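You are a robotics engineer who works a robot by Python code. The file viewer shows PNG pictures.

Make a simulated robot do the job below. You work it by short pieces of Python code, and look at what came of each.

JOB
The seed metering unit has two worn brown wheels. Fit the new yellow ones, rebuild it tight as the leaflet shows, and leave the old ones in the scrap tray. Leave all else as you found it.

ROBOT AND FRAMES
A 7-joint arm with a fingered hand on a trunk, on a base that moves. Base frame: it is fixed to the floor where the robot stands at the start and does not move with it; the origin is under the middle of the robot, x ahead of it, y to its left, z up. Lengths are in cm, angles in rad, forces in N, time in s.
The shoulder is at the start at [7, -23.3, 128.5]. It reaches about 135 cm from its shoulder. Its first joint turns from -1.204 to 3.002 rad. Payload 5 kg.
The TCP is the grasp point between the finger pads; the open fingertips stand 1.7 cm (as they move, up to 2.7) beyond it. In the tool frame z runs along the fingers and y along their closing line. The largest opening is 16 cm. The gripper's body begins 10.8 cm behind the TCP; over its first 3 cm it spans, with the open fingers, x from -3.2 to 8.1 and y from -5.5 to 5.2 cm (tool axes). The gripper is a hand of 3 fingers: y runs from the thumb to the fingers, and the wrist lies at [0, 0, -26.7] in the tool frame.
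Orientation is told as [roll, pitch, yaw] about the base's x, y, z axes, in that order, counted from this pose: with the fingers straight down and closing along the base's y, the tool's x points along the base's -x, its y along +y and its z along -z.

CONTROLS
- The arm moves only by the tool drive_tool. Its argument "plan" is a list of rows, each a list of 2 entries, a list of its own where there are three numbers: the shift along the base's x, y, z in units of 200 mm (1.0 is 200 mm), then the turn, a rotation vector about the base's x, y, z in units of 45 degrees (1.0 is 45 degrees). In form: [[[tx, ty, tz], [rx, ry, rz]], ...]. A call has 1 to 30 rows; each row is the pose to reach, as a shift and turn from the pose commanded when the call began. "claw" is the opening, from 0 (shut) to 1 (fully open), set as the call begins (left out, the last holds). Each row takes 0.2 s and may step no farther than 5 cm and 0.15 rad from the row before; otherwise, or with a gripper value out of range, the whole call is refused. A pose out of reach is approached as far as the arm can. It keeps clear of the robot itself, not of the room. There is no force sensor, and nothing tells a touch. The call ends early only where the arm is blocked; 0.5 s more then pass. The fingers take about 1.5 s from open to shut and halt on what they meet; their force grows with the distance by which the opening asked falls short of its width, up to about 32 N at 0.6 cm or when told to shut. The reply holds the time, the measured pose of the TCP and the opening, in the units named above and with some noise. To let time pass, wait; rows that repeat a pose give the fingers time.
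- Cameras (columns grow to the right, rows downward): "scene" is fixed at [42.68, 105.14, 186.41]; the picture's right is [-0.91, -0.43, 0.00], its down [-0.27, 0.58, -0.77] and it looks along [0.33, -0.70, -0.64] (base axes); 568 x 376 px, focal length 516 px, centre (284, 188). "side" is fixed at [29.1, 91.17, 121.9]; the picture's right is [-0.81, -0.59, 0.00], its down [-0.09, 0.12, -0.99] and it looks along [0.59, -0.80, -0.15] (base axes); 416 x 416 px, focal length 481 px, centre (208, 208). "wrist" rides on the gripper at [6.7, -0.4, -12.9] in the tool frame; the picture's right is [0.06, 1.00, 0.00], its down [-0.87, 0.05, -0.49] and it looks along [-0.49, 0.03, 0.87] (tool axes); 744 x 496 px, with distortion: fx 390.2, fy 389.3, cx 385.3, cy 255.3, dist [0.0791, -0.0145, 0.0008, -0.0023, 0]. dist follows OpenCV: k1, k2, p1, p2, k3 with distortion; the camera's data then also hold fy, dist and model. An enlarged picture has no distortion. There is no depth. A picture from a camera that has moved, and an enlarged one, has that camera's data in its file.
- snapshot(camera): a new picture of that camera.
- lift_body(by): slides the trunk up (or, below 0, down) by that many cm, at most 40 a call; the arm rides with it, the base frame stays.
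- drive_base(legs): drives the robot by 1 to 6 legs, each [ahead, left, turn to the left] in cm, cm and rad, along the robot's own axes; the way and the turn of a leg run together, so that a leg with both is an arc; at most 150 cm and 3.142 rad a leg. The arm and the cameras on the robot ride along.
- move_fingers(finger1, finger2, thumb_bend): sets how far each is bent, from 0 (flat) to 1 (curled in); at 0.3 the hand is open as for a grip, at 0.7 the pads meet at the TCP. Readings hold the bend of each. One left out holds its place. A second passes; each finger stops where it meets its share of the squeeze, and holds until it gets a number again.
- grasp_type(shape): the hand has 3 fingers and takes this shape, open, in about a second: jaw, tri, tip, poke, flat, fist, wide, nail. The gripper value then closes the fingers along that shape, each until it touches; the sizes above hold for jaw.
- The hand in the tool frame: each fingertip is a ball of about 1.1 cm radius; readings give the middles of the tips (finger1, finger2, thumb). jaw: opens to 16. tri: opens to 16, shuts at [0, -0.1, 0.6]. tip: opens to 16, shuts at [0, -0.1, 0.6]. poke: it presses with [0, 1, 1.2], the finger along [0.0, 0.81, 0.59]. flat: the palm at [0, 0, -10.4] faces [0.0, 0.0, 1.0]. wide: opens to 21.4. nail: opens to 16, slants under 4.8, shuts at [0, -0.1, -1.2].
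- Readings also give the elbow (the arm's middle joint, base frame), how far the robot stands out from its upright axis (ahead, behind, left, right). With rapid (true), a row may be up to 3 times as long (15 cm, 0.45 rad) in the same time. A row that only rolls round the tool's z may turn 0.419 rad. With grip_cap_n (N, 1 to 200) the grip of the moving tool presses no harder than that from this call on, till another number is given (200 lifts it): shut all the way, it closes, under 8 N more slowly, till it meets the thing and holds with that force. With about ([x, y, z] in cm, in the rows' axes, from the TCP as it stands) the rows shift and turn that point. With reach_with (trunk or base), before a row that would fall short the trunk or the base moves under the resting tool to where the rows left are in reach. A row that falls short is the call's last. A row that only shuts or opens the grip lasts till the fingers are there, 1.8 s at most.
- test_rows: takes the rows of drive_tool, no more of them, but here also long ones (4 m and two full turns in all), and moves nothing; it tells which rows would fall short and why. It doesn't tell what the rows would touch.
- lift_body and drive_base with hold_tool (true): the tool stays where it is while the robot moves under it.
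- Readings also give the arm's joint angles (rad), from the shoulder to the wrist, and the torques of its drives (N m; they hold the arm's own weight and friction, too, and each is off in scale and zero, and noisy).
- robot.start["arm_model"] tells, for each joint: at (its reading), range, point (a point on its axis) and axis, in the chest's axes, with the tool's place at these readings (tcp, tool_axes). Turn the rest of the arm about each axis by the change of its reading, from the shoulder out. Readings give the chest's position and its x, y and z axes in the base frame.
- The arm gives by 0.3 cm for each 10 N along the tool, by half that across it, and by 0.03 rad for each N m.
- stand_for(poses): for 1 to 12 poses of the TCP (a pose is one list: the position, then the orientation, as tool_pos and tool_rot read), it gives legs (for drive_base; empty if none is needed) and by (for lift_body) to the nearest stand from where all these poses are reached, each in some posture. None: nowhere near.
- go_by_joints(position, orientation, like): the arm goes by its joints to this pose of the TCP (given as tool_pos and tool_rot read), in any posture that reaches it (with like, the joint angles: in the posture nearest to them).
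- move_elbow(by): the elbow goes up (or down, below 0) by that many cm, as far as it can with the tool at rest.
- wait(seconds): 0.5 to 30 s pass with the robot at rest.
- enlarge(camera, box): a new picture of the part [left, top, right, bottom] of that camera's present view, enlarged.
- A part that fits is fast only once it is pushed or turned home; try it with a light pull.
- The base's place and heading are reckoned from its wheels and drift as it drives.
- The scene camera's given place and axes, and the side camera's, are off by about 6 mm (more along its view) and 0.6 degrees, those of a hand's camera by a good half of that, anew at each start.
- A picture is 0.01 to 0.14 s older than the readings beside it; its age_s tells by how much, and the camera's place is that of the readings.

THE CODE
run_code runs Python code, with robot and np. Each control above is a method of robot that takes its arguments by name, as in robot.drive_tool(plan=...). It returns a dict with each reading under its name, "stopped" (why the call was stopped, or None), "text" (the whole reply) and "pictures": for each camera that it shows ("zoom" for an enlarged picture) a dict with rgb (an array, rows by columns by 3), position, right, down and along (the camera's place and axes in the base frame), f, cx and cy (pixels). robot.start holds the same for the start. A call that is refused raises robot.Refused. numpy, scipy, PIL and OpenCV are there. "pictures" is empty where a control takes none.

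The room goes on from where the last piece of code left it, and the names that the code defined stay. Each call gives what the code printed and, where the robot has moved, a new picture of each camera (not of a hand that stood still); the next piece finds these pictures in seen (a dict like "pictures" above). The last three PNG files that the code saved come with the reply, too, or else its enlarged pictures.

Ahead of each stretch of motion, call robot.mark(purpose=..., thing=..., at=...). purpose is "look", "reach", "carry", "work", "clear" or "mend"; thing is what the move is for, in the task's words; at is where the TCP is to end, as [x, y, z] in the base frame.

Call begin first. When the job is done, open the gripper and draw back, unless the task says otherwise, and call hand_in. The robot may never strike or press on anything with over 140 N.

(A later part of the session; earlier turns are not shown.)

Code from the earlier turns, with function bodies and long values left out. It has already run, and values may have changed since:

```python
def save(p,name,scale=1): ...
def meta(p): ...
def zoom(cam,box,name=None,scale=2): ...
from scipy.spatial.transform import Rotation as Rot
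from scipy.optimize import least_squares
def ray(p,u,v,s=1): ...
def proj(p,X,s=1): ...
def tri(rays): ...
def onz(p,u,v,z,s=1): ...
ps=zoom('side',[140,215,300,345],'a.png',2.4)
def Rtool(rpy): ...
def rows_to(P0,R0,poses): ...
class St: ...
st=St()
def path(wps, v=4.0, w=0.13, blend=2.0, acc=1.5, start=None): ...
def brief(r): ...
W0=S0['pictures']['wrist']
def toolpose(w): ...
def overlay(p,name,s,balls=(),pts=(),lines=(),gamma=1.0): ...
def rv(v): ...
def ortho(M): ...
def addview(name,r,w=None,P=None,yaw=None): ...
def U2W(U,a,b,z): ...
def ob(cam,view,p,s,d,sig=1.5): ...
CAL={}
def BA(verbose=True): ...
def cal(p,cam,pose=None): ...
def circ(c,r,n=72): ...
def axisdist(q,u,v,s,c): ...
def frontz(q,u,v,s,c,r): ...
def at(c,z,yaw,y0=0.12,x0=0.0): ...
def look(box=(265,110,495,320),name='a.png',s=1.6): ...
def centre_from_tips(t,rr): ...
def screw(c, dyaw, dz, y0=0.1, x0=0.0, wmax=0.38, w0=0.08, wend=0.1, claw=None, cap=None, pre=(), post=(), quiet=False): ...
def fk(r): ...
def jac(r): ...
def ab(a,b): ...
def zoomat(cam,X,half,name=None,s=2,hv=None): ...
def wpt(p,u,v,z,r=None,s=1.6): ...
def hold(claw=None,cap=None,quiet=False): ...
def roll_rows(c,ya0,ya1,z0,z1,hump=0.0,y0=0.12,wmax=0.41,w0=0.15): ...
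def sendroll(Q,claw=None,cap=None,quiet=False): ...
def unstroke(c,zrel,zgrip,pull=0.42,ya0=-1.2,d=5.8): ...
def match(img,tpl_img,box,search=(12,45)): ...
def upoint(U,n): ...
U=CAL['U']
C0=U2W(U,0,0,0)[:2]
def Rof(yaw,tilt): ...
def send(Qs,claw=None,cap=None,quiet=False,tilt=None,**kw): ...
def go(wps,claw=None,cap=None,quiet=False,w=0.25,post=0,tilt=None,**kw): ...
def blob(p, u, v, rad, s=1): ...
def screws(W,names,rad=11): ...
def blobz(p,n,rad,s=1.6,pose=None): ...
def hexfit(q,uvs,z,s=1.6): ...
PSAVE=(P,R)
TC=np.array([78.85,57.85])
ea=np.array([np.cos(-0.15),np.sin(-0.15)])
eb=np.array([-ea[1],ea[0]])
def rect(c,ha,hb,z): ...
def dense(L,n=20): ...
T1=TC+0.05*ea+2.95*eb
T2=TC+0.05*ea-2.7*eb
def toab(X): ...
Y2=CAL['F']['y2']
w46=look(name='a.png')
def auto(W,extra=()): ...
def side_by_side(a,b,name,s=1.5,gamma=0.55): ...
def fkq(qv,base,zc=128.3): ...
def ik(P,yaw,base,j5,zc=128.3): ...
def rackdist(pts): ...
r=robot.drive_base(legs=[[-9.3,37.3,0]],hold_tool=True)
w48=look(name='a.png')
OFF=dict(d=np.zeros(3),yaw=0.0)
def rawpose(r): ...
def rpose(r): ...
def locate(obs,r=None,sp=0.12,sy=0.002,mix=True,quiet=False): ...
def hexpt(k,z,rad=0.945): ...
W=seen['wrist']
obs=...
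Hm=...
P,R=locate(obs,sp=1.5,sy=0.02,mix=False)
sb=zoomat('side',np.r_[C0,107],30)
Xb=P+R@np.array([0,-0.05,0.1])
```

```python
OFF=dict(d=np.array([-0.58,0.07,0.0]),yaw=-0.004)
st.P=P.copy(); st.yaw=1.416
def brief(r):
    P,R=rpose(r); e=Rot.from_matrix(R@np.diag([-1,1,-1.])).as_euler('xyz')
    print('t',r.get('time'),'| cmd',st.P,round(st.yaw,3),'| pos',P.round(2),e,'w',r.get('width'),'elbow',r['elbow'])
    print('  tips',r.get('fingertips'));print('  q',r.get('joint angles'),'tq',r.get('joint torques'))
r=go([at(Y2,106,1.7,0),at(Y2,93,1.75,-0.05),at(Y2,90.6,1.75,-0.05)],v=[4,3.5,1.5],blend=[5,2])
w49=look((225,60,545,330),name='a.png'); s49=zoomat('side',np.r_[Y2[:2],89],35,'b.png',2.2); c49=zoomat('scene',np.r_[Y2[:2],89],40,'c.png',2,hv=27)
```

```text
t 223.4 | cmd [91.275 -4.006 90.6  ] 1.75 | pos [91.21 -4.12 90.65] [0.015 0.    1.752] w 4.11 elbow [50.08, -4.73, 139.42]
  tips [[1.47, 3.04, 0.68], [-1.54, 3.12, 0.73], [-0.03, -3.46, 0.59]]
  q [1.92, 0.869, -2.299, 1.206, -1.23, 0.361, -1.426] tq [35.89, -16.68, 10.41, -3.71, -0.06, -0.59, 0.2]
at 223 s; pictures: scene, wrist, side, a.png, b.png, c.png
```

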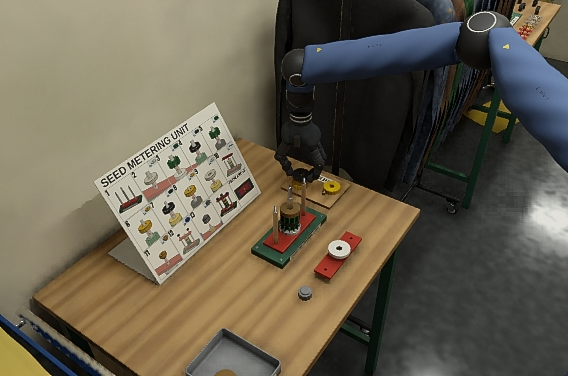

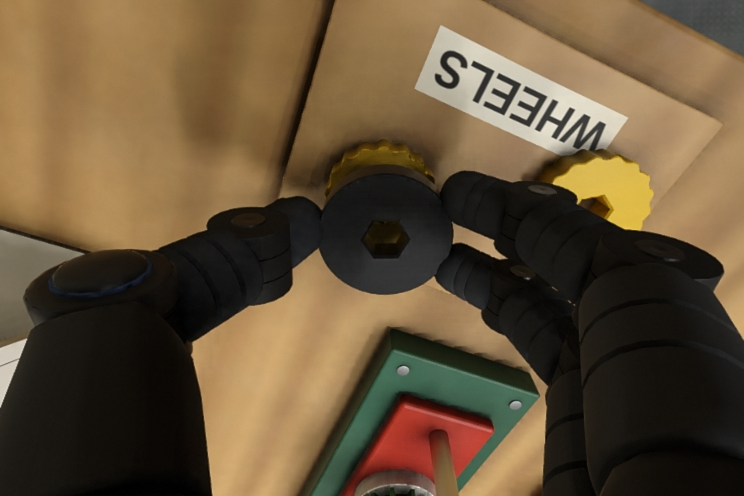

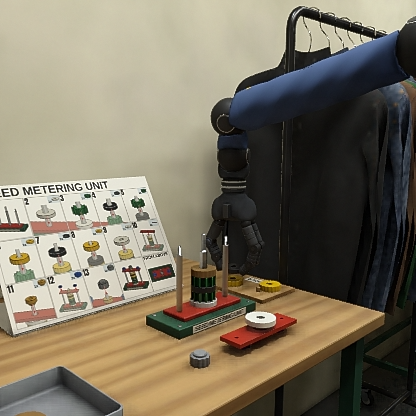

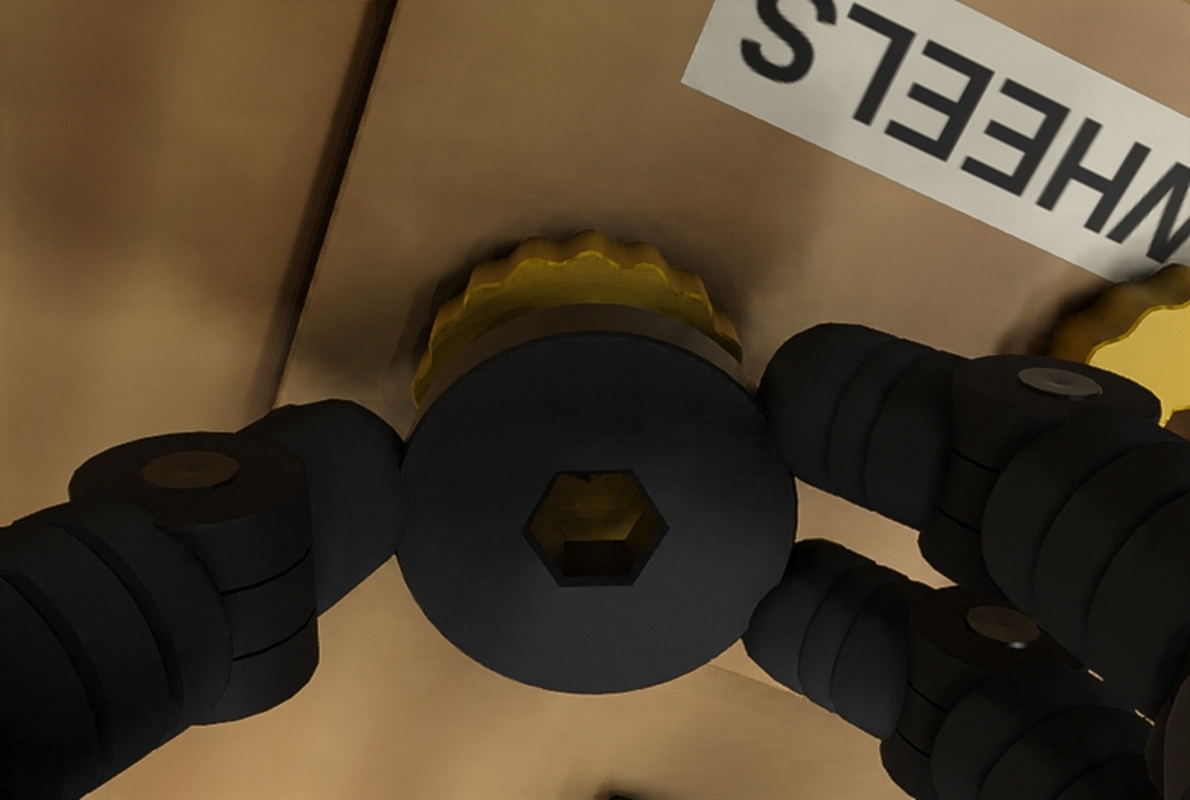

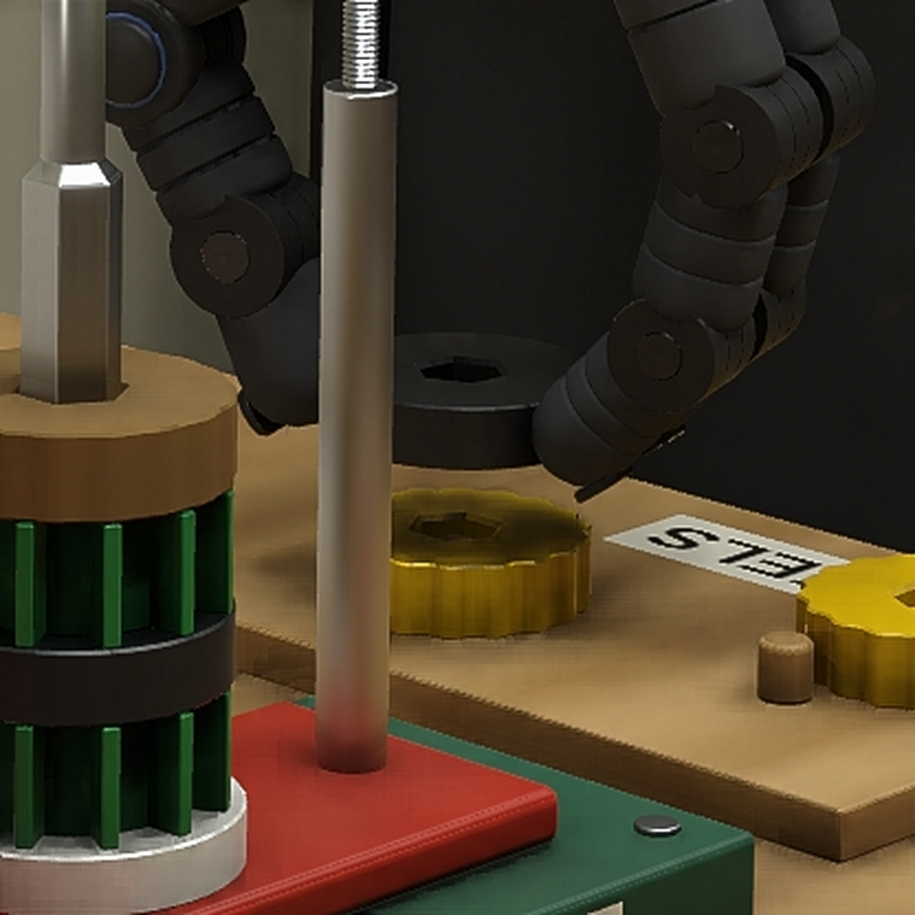

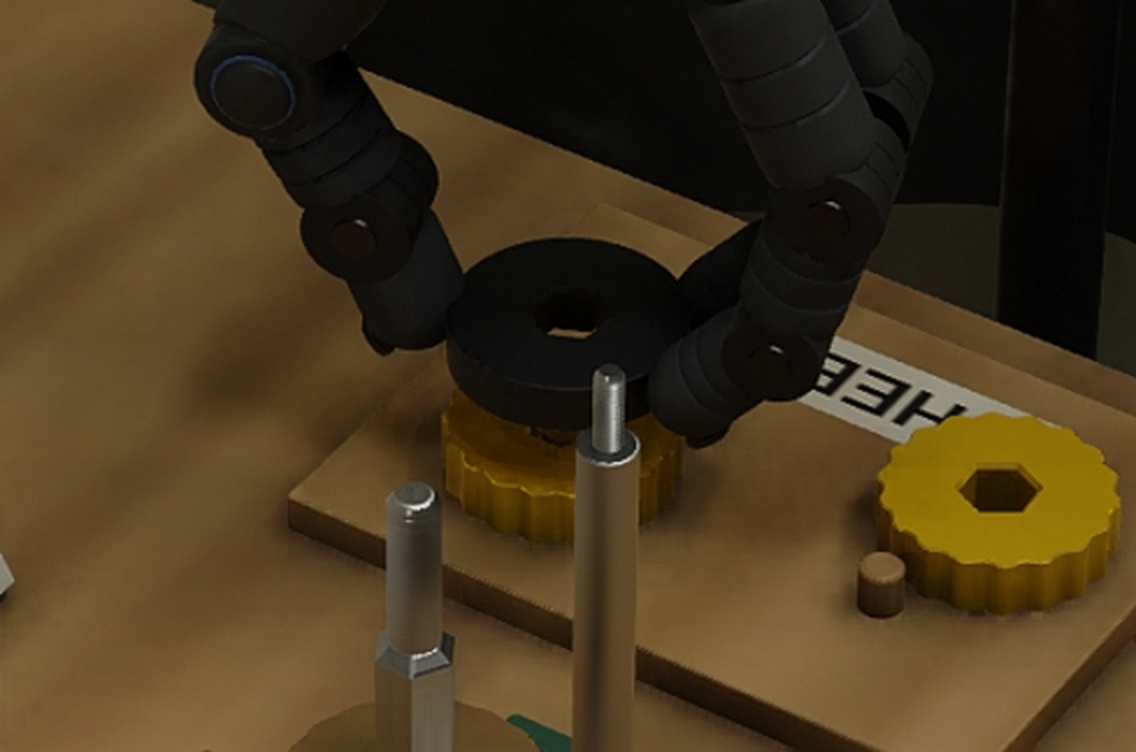

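```python
Xb,e=tri([ray(cal(s49,'side'),460,369,2.2),ray(cal(c49,'scene'),570,313,2)]); print(Xb,e)
Xw,e=tri([ray(cal(s49,'side'),460,369,2.2),ray(cal(w49,'wrist',rpose(st.last)),596,526,1.6)]); print(Xw,e)
qs=cal(s49,'side'); print('yellow top',frontz(qs,456,568,2.2,Y2[:2],2.55),'bottom',frontz(qs,456,638,2.2,Y2[:2],2.55),'black',frontz(qs,460,409,2.2,Xb[:2],2.6),frontz(qs,460,469,2.2,Xb[:2],2.6))
print('y1',tri([ray(cal(c49,'scene'),998,488,2),ray(cal(ps,'side'),810,521,2.4)]),hexfit(cal(c49,'scene'),[(977,463),(1020,463),(1041,488),(1018,515),(976,515),(957,489)],87.57,2))
zoomat('side',np.r_[C0,101.8],11,'a.png',2)
gap=frontz(qs,460,469,2.2,Xb[:2],2.6)-frontz(qs,456,568,2.2,Y2[:2],2.55); d=Y2[:2]-(Xb[:2]+Xw[:2])/2; print(gap,d)
r=go([(st.P[0]+d[0],st.P[1]+d[1],st.P[2]-gap+0.03,1.75)],v=0.9)
robot.mark(purpose='clear',thing='black spacer',at=[float(Y2[0]),float(Y2[1]),94])
r=hold(claw=0.4); w50=look(name='b.png'); r50=r; P50=st.P.copy()
robot.mark(purpose='reach',thing='lower brown wheel',at=[float(C0[0]),float(C0[1]),95.6])
r=go([(st.P[0],st.P[1],102,1.7),at(ab(3,-8),108.5,1.5),at(C0,107,1.416),at(C0,95.62,1.416,0.0)],v=[3,4,3,2.4],blend=[4,4,2])
w51=look(name='c.png')
```

```text
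[91.142 -3.919 90.661] [0.02, 0.02]
[91.246 -4.053 90.61 ] [0.0, 0.0]
yellow top 87.55 bottom 86.22 black 90.62 89.49
y1 (array([82.049, -5.89 , 87.549]), [0.01, 0.01]) (array([82.035, -5.836,  0.398,  0.943]), np.float64(0.08325775435203298))
1.9399999999999977 [ 0.131 -0.011]
t 224.4 | cmd [91.406 -4.018 88.69 ] 1.75 | pos [91.41 -4.05 88.85] [0.017 0.    1.752] w 4.11 elbow [50.74, -4.87, 138.4]
  tips [[1.47, 3.04, 0.68], [-1.54, 3.12, 0.73], [-0.02, -3.38, 0.54]]
  q [1.888, 0.864, -2.293, 1.19, -1.21, 0.358, -1.426] tq [34.87, -15.19, 8.57, -3.31, -0.09, -0.31, 0.0]
t 225.6 | cmd [91.406 -4.018 88.69 ] 1.75 | pos [91.4  -4.19 88.72] [0.015 0.    1.752] w 6.41 elbow [50.82, -4.41, 138.05]
  tips [[1.41, 4.24, 0.66], [-1.51, 4.2, 0.62], [0.02, -4.43, 0.5]]
  q [1.888, 0.864, -2.293, 1.192, -1.208, 0.356, -1.424] tq [35.66, -15.7, 9.13, -3.48, -0.06, -0.34, 0.14]
t 229.4 | cmd [85.44  15.958 95.62 ] 1.416 | pos [85.37 15.77 95.62] [0.015 0.004 1.421] w 6.41 elbow [49.73, -3.52, 144.53]
  tips [[1.41, 4.24, 0.66], [-1.51, 4.2, 0.62], [0.02, -4.43, 0.5]]
  q [2.04, 0.834, -2.251, 1.637, -1.246, 0.29, -0.67] tq [34.15, -16.93, 11.73, -2.67, -0.05, -0.5, 0.13]
at 229 s; pictures: scene, wrist, side, a.png, b.png, c.png
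```

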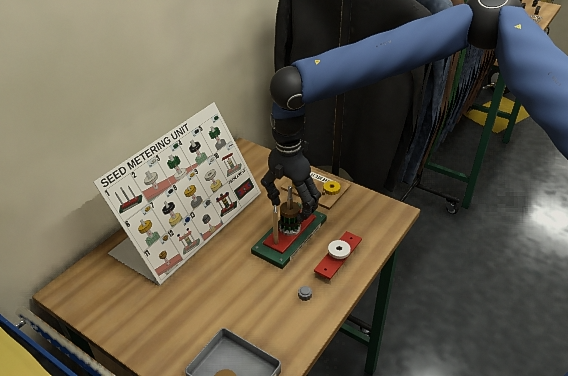

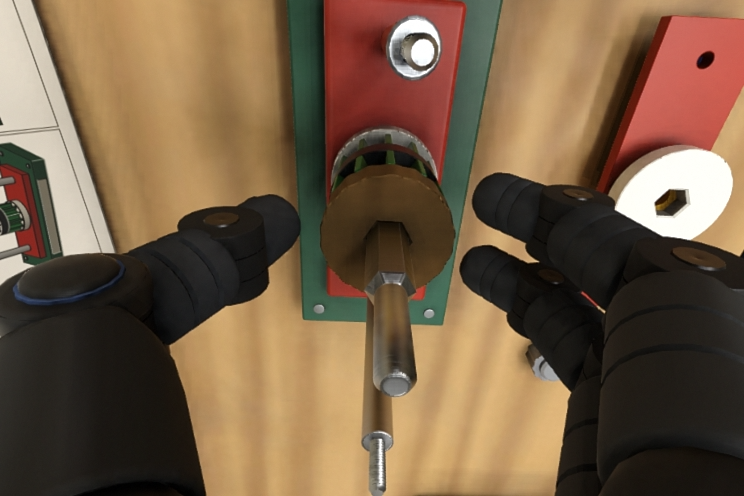

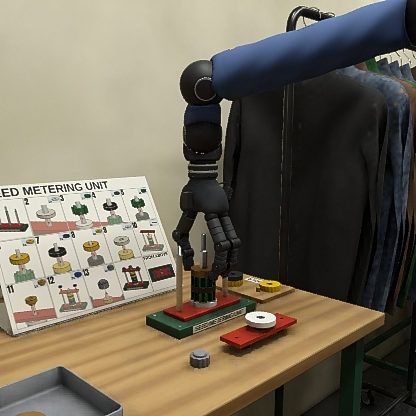

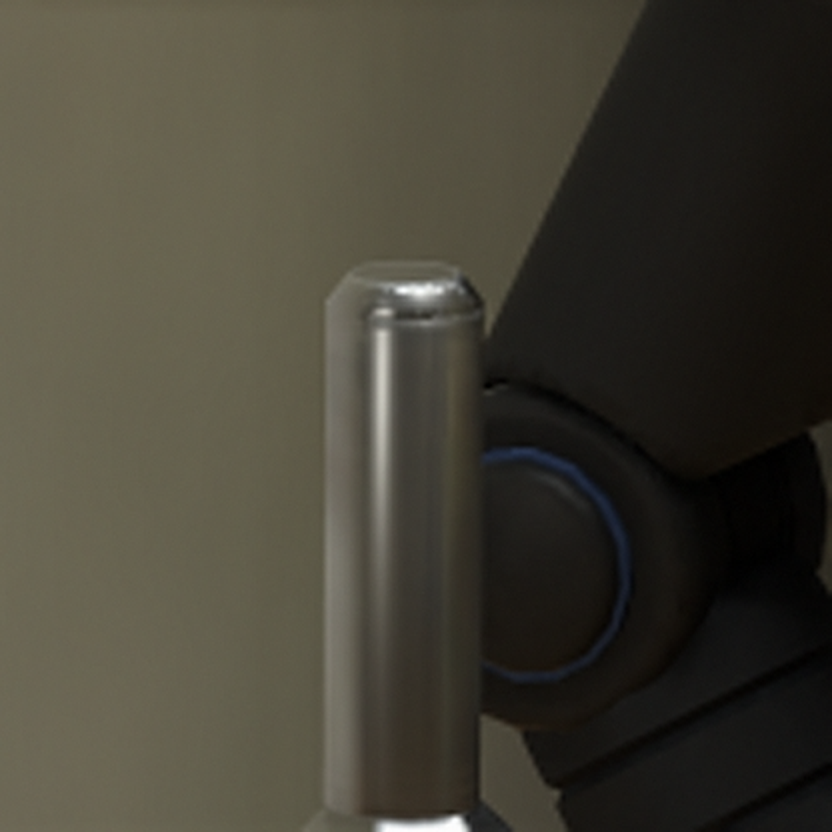

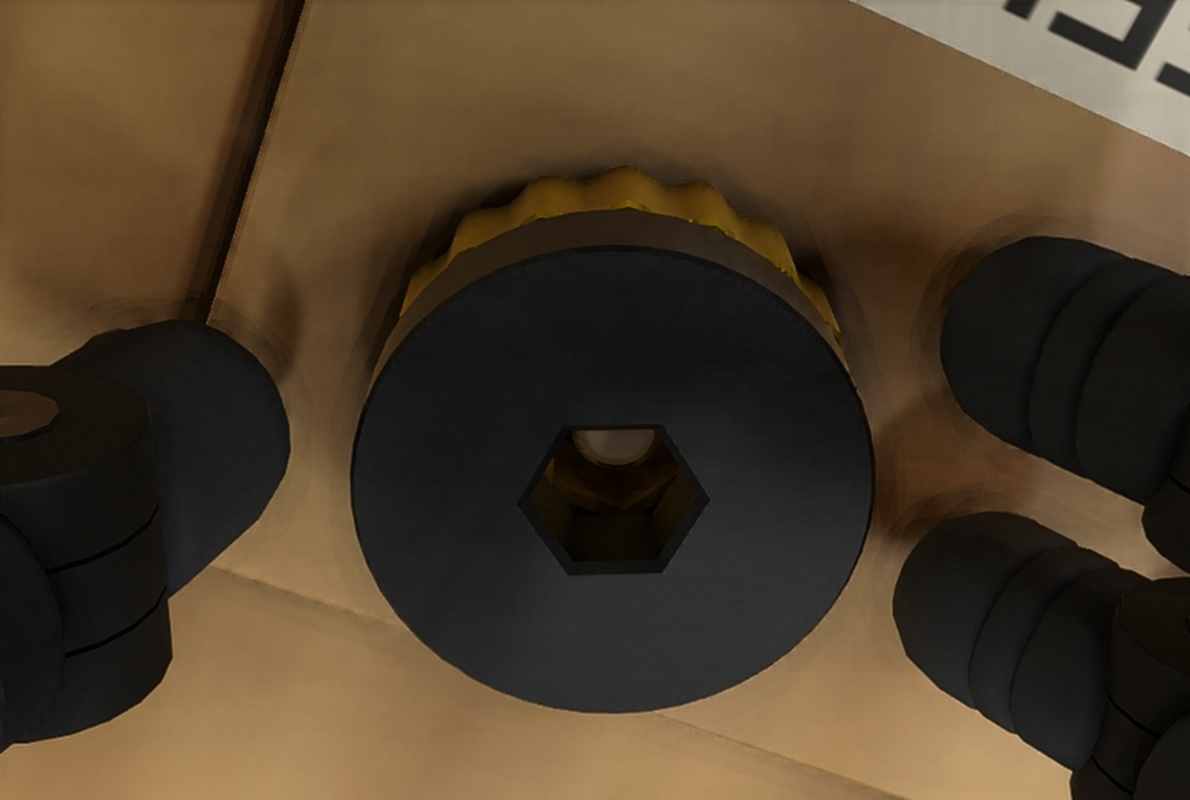

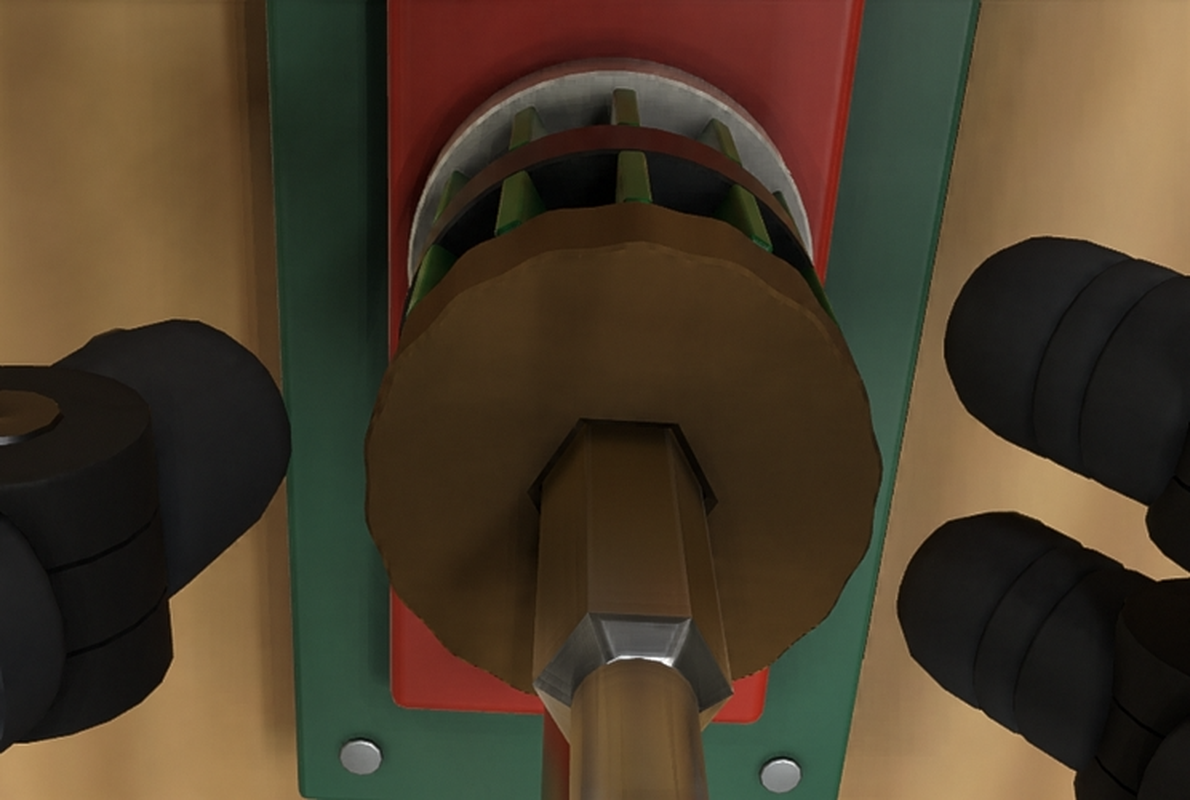

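```python
W=seen['wrist']
P,R=locate([(w51,1.6,'s++',361,757,2),(w51,1.6,'s-+',781,775,2),(W,1,'shaft',396,385,1),(W,1,'stud-',423,52,1)],sy=0.005)
print('disc in tool',R.T@(np.r_[C0,95]-P), Rot.from_matrix(R@np.diag([-1,1,-1.])).as_euler('xyz'))
st.P=P.copy()
if np.linalg.norm(P[:2]-C0)>0.1: send([np.array(at(C0,95.65,1.416,0.0))],quiet=True)
r=hold(claw=0.0,cap=12); print(centre_from_tips(r['fingertips'],3.6))
robot.mark(purpose='carry',thing='lower brown wheel',at=[float(T2[0]),float(T2[1]),87.4])
r=go([(st.P[0],st.P[1],100.6,1.416)],v=1.0)
w52=look(name='b.png'); s52=zoomat('side',np.r_[C0,98],40,'c.png',2.2)
```

```text
located [85.454 15.786 95.737] drot [-0.     0.001 -0.   ] sd [0.012 0.016 0.029 0.002] res [ 0.1 -0.3  0.1  0.2 -0.4  0.3  0.1 -0.2]
disc in tool [-0.172  0.028  0.737] [0.016 0.004 1.421]
t 231.4 | cmd [85.44  15.958 95.65 ] 1.416 | pos [85.47 16.12 95.59] [0.017 0.004 1.419] w 4.37 elbow [49.91, -3.23, 144.39]
  tips [[1.51, 3.17, 0.59], [-1.49, 3.13, 0.57], [0.03, -3.33, 0.49]]
  q [2.039, 0.833, -2.25, 1.637, -1.244, 0.288, -0.667] tq [33.84, -17.12, 11.58, -1.92, -0.31, -0.06, 0.17]
[0.051 0.084 3.414]
t 233.1 | cmd [ 85.44   15.958 100.6  ] 1.416 | pos [ 85.33  15.99 100.52] [0.015 0.004 1.419] w 4.27 elbow [48.78, -3.59, 146.41]
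  tips [[1.51, 3.17, 0.59], [-1.49, 3.13, 0.57], [0.03, -3.33, 0.49]]
  q [2.093, 0.834, -2.227, 1.639, -1.309, 0.325, -0.681] tq [33.19, -19.72, 12.09, -3.16, -0.15, -0.31, 0.01]
at 233 s; pictures: scene, wrist, side, b.png, c.png
```

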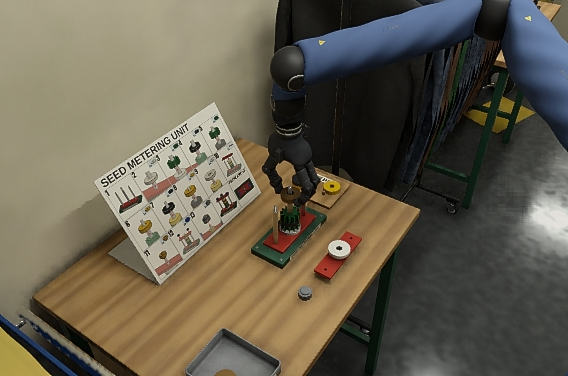

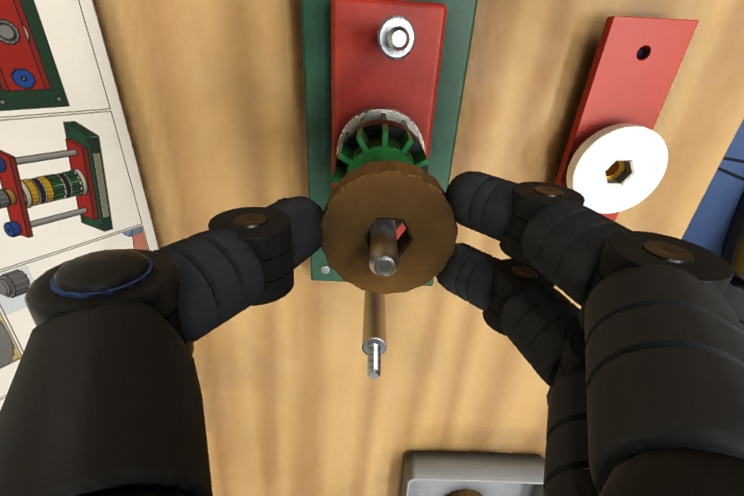

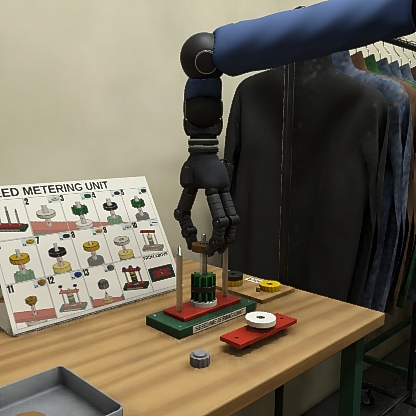

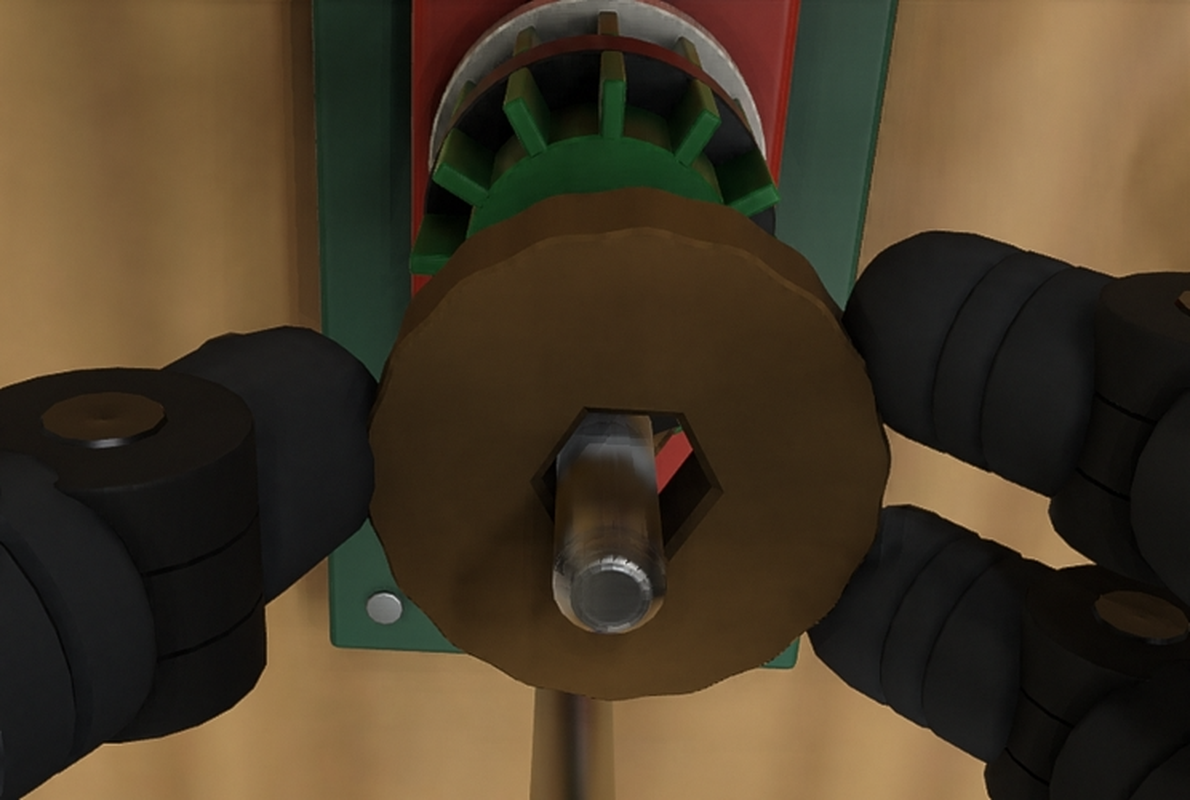

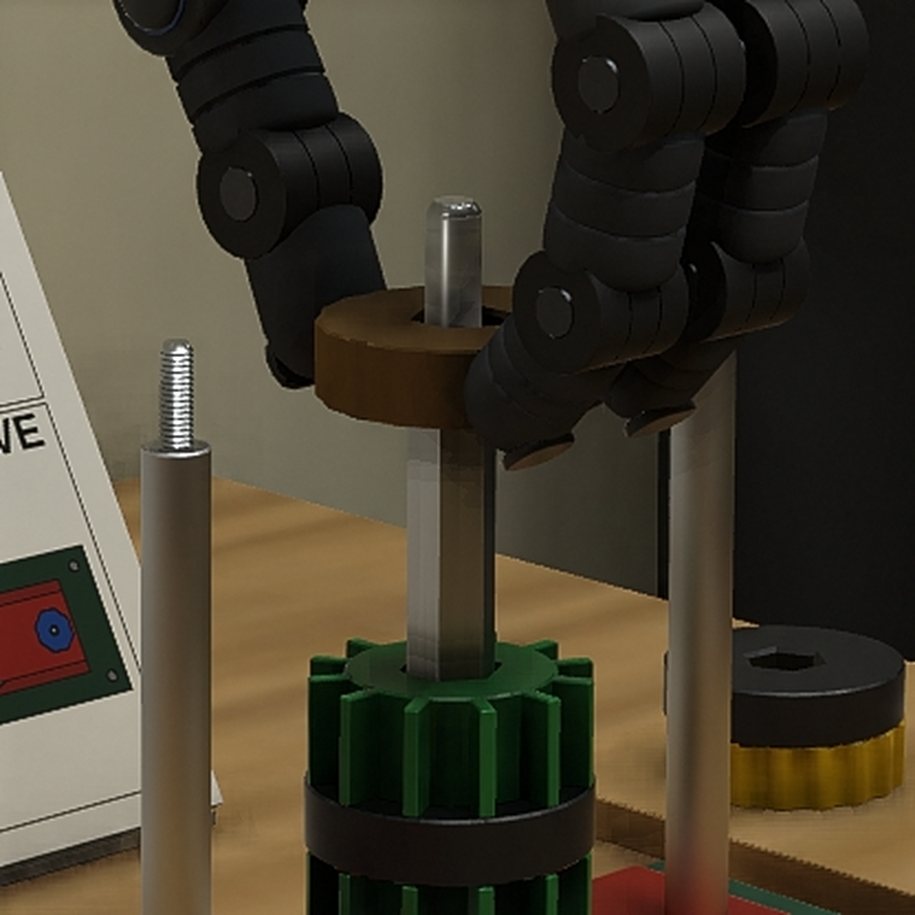

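```python
r=go([(st.P[0]+0.15,st.P[1],108,1.416),at(ab(-3,14),107.5,1.416),at(T2,98,1.42,0.05),at(T2,92,1.42,0.05)],v=[1.8,4.4,4.4,2],blend=[2,5,3])
W=seen_w=robot.snapshot(camera='wrist')['pictures']['wrist']; q=cal(W,'wrist',rpose(st.last))
overlay(q,'a.png',1.6,lines=[dense(rect(TC-0.2*ea+0.2*eb,7.85,6.4,88.6)),circ(np.r_[T1,86.9],2.6)])
```

```text
t 236.9 | cmd [78.545 55.165 92.   ] 1.42 | pos [78.61 55.29 91.98] [0.015 0.008 1.42 ] w 4.24 elbow [63.99, 18.51, 144.03]
  tips [[1.51, 3.17, 0.59], [-1.49, 3.13, 0.57], [0.03, -3.33, 0.49]]
  q [1.899, 0.384, -2.046, 1.819, -1.169, 0.222, -0.007] tq [37.73, -2.79, 11.54, -1.61, 0.04, -0.38, 0.3]
at 237 s; pictures: scene, wrist, side, a.png
```

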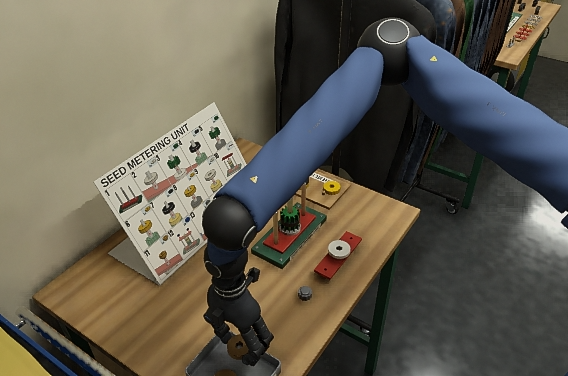

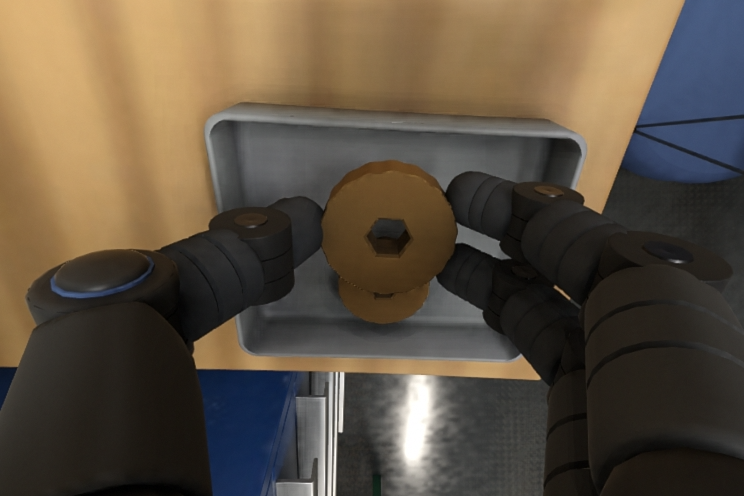

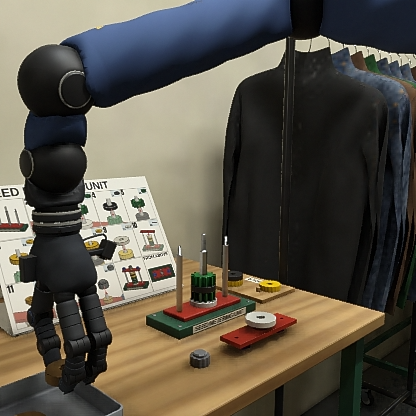

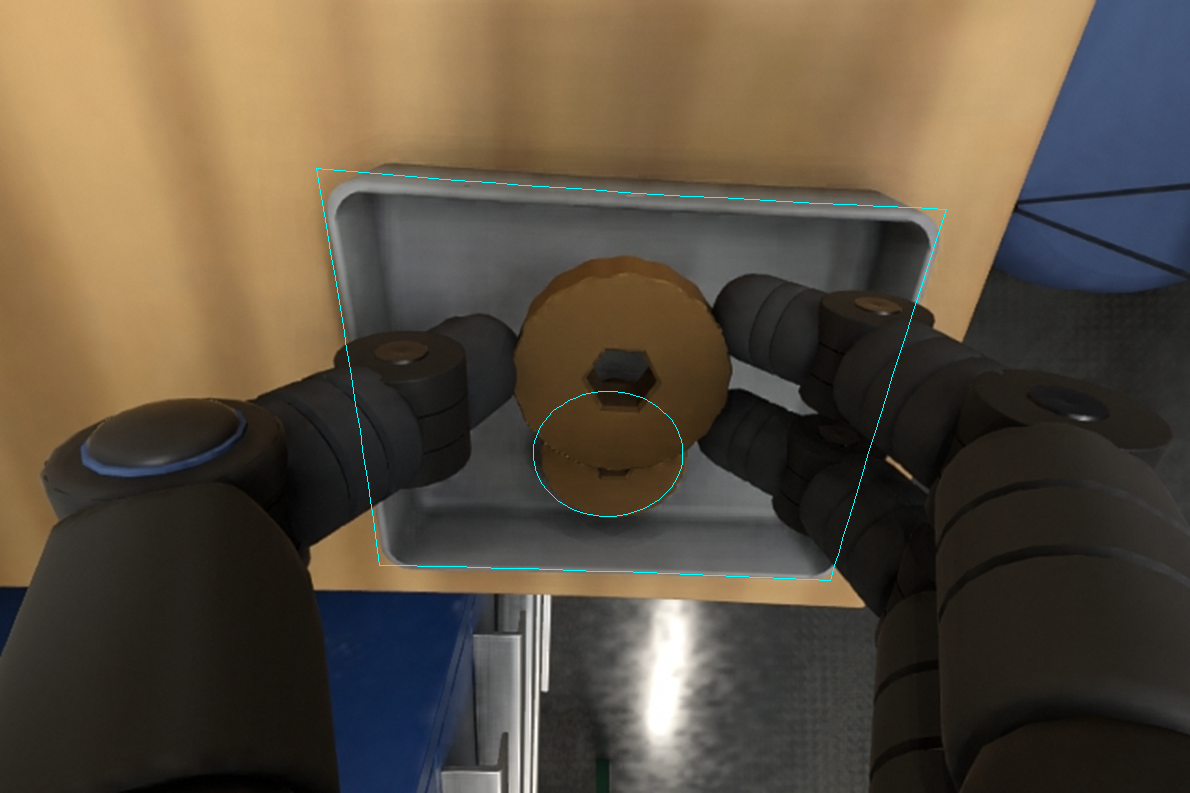

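```python
r=go([at(T2+0.1*eb,87.38,1.42,0.05)],v=1.5)
robot.mark(purpose='clear',thing='lower brown wheel',at=[float(T2[0]),float(T2[1]),93])
r=hold(claw=0.355); w53=look((225,60,545,400),'a.png')
Y1=np.array([82.04,-5.86,87.55])
robot.mark(purpose='reach',thing='first yellow wheel',at=[float(Y1[0]),float(Y1[1]),88.0])
wps=[(st.P[0],st.P[1],98,1.42),at(ab(-11,8),104,0.0),at(ab(-8,-14),102,-1.5),at(Y1,96,-1.73,0),at(Y1,91.0,-1.73,0)]
Q=path(wps,v=[3,4.4,4.4,3.5,2],blend=[4,8,6,3],w=0.25); print(len(Q))
Rc=Rof(st.yaw,st.tilt); t=robot.test_rows(plan=rows_to(st.P,Rc,[(q[:3],Rof(q[3],st.tilt)) for q in Q[2::3]])); print(t['text'])
assert 'every row' in t['text']
r=go(wps,v=[3,4.4,4.4,3.5,2],blend=[4,8,6,3])
w54=look((245,60,525,320),name='b.png')
```

```text
t 238.0 | cmd [78.56  55.264 87.38 ] 1.42 | pos [78.77 55.19 87.3 ] [0.014 0.004 1.42 ] w 4.24 elbow [64.86, 19.12, 140.84]
  tips [[1.51, 3.17, 0.59], [-1.49, 3.13, 0.57], [0.03, -3.33, 0.49]]
  q [1.838, 0.374, -2.065, 1.796, -1.141, 0.166, -0.016] tq [37.16, -2.93, 10.82, -0.5, -0.01, -0.44, 0.17]
t 239.1 | cmd [78.56  55.264 87.38 ] 1.42 | pos [78.77 55.19 87.26] [0.014 0.004 1.42 ] w 5.82 elbow [65.06, 18.84, 140.84]
  tips [[1.51, 3.89, 0.55], [-1.47, 3.86, 0.75], [-0.05, -4.19, 0.54]]
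  q [1.836, 0.374, -2.065, 1.796, -1.141, 0.164, -0.017] tq [37.53, -3.54, 11.76, -0.75, -0.09, -0.36, 0.0]
23
would fall short: row 7 (row 7: joint 3, 7 at its end (1 is at the shoulder); short by 1.7 cm and 1.1 rad; another posture of the arm reaches the last pose; with reach_with the robot looks for a place from which the rows are in reach)
fingertips at the last pose, as now bent (base frame): [[86.6, -4.9, 93.4], [86.2, -7.8, 93.3], [78.4, -5.1, 93.3]]
Traceback (most recent call last):
  File "code73", line 10, in <module>
    assert 'every row' in t['text']
           ^^^^^^^^^^^^^^^^^^^^^^^^
AssertionError
at 239 s; pictures: scene, wrist, side, a.png
```

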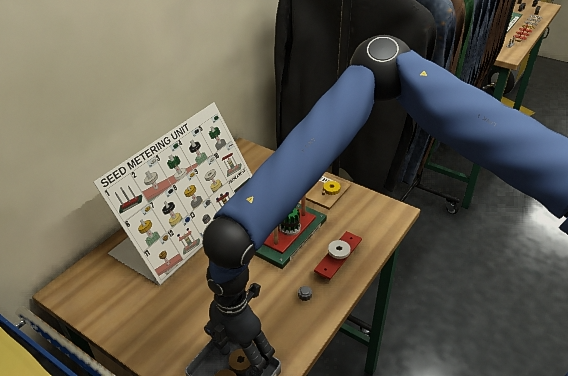

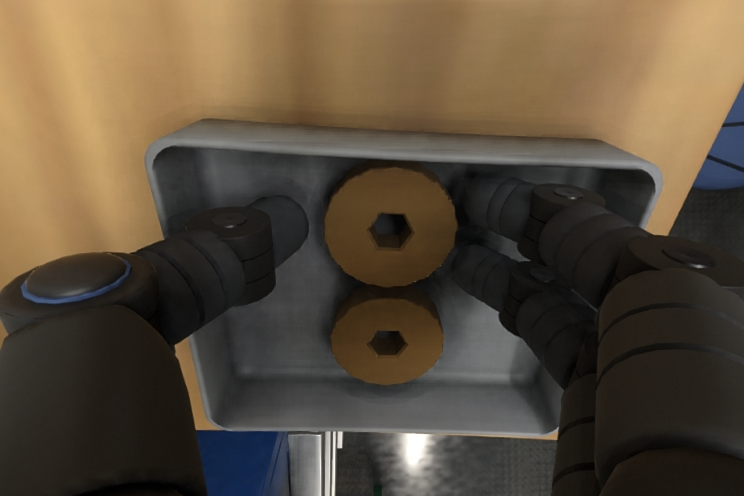

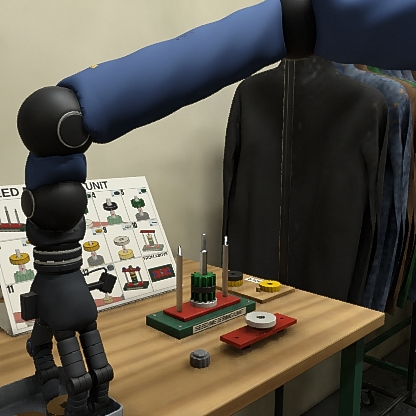

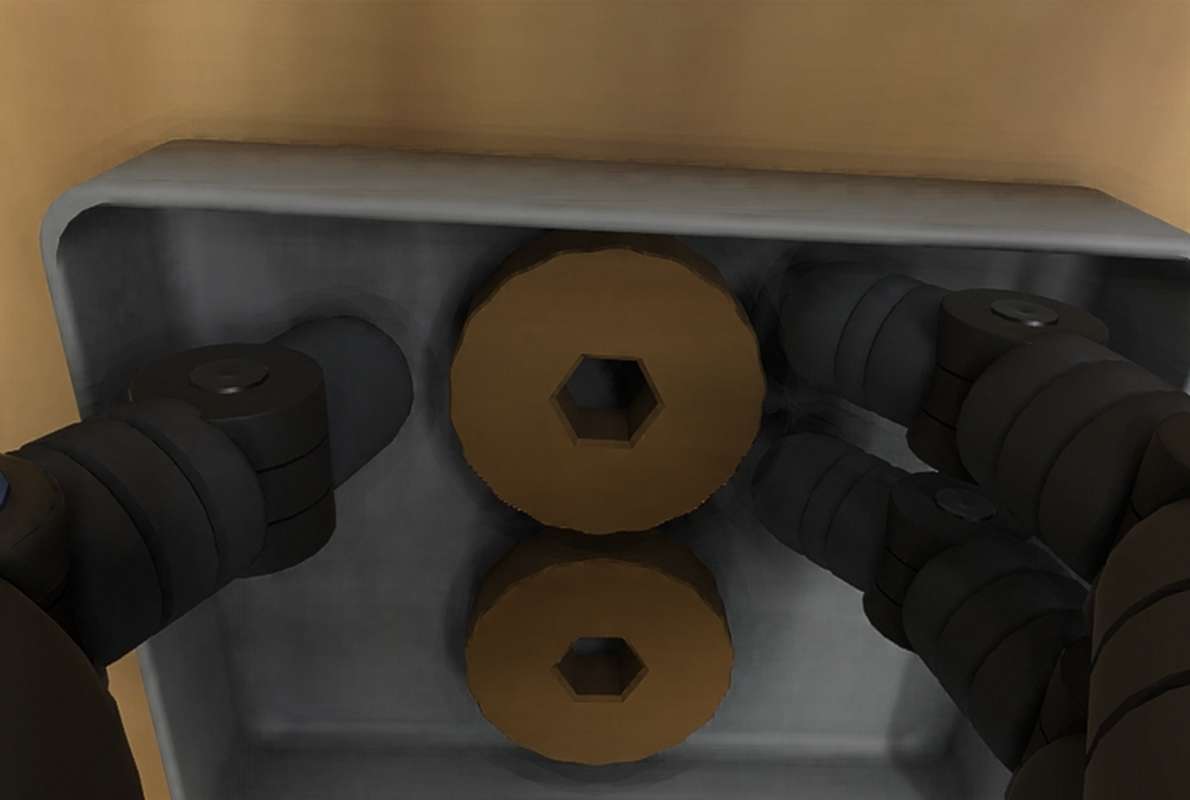

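```python
def test(Q):
    plan=[[list(map(float,(q[:3]-st.P)/20)),[0.,0.,float((q[3]-st.yaw)/(np.pi/4))]] for q in np.array(Q,float)]
    t=robot.test_rows(plan=plan); print(t['text'].split('\n')[0]); return 'every row' in t['text']
assert test(Q)
r=go(wps,v=[3,4.4,4.4,3.5,2],blend=[4,8,6,3])
w54=look((245,60,525,320),name='b.png')
```

```text
every row is in reach
t 244.2 | cmd [82.04 -5.86 91.  ] -1.73 | pos [81.67 -5.73 90.96] [ 0.017  0.007 -1.726] w 5.71 elbow [39.97, -12.63, 137.77]
  tips [[1.51, 3.89, 0.55], [-1.47, 3.86, 0.75], [-0.01, -4.15, 0.58]]
  q [1.979, 1.098, -2.22, 1.482, -1.286, 0.197, 2.093] tq [28.77, -21.78, 13.05, -2.1, 0.04, -0.42, 0.09]
at 244 s; pictures: scene, wrist, side, b.png
```

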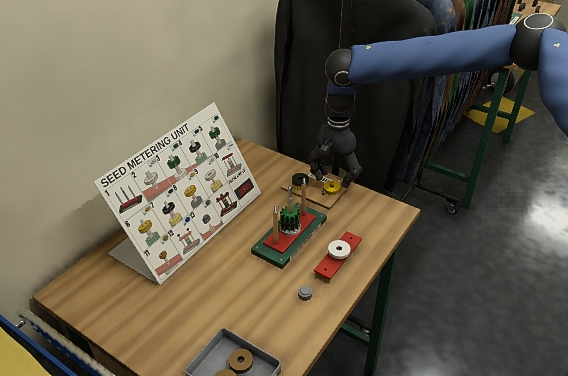

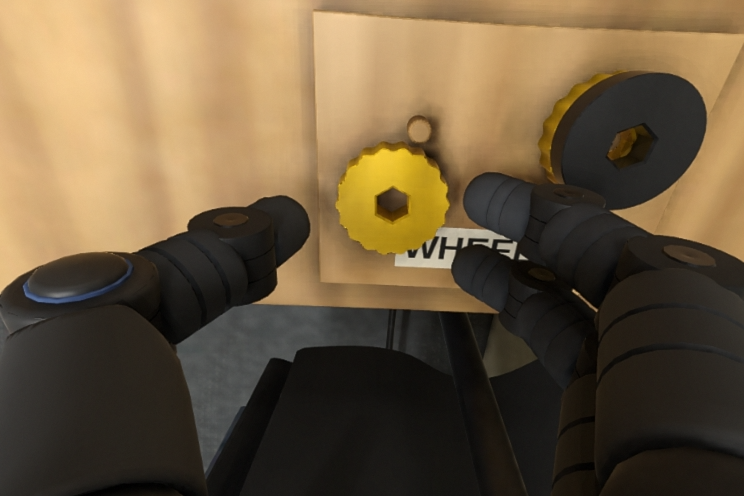

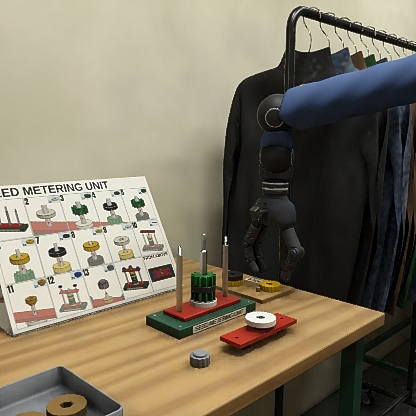

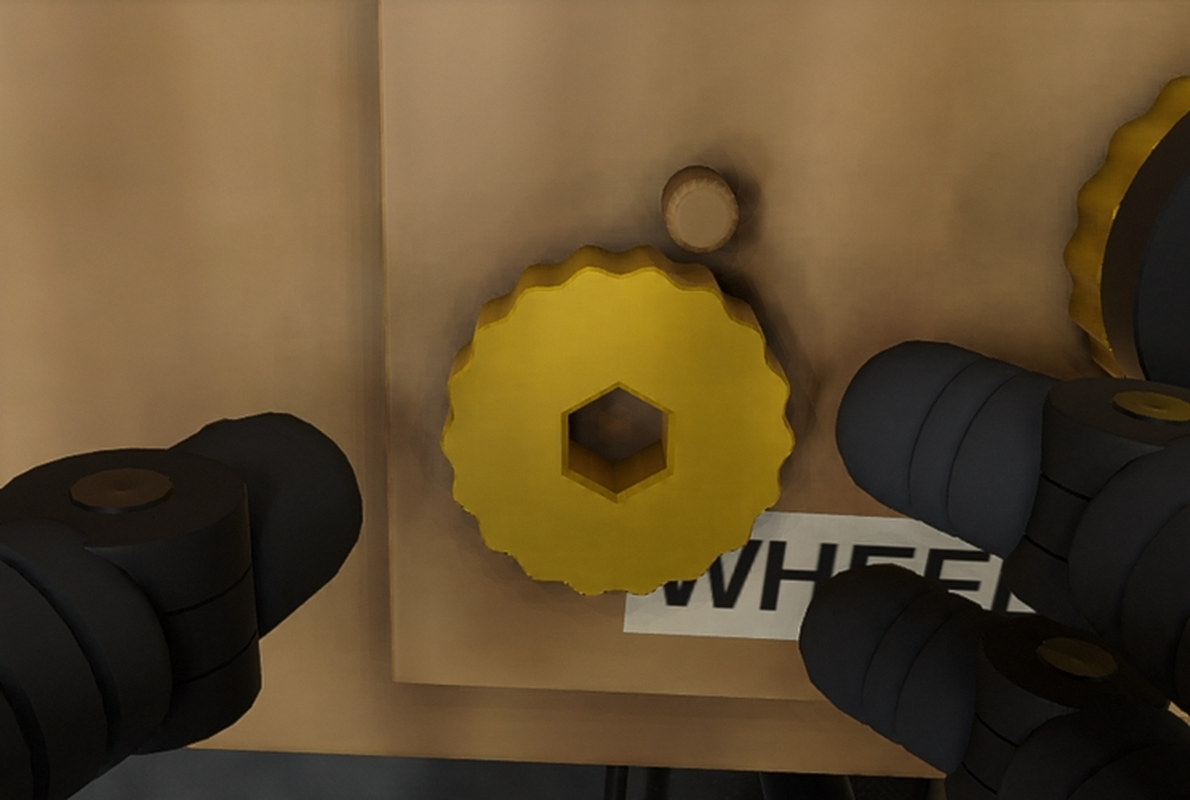

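```python
pose=rpose(st.last)
h,e=hexfit(cal(w54,'wrist',pose),[(619,381),(676,412),(673,476),(616,503),(561,472),(561,410)],87.55); print(h,e)
st.P[:2]=pose[0][:2]+(Y1[:2]-h[:2]); print(st.P)
r=go([at(Y1,89.5,-1.9,0.05),at(Y1,87.9,-1.95,0.05)],v=[1.2,0.7],blend=0.5,claw=0.375,post=1)
w55=look(name='b.png'); s55=zoomat('side',np.r_[Y1[:2],87.5],28); overlay(s55,'c.png',2.2,gamma=0.7)
```

```text
[81.998 -5.814  0.408  0.956] 0.02655984028924241
[81.715 -5.773 91.   ]
t 245.5 | cmd [81.994 -5.841 87.9  ] -1.95 | pos [82.25 -5.68 87.82] [ 0.015  0.003 -1.944] w 6.01 elbow [41.01, -12.28, 135.99]
  tips [[1.51, 4.06, 0.55], [-1.54, 4.09, 0.62], [-0.08, -4.23, 0.49]]
  q [1.915, 1.086, -2.201, 1.461, -1.251, 0.176, 2.311] tq [29.9, -17.86, 11.58, -1.22, -0.05, -0.44, 0.06]
at 246 s; pictures: scene, wrist, side, b.png, c.png
```

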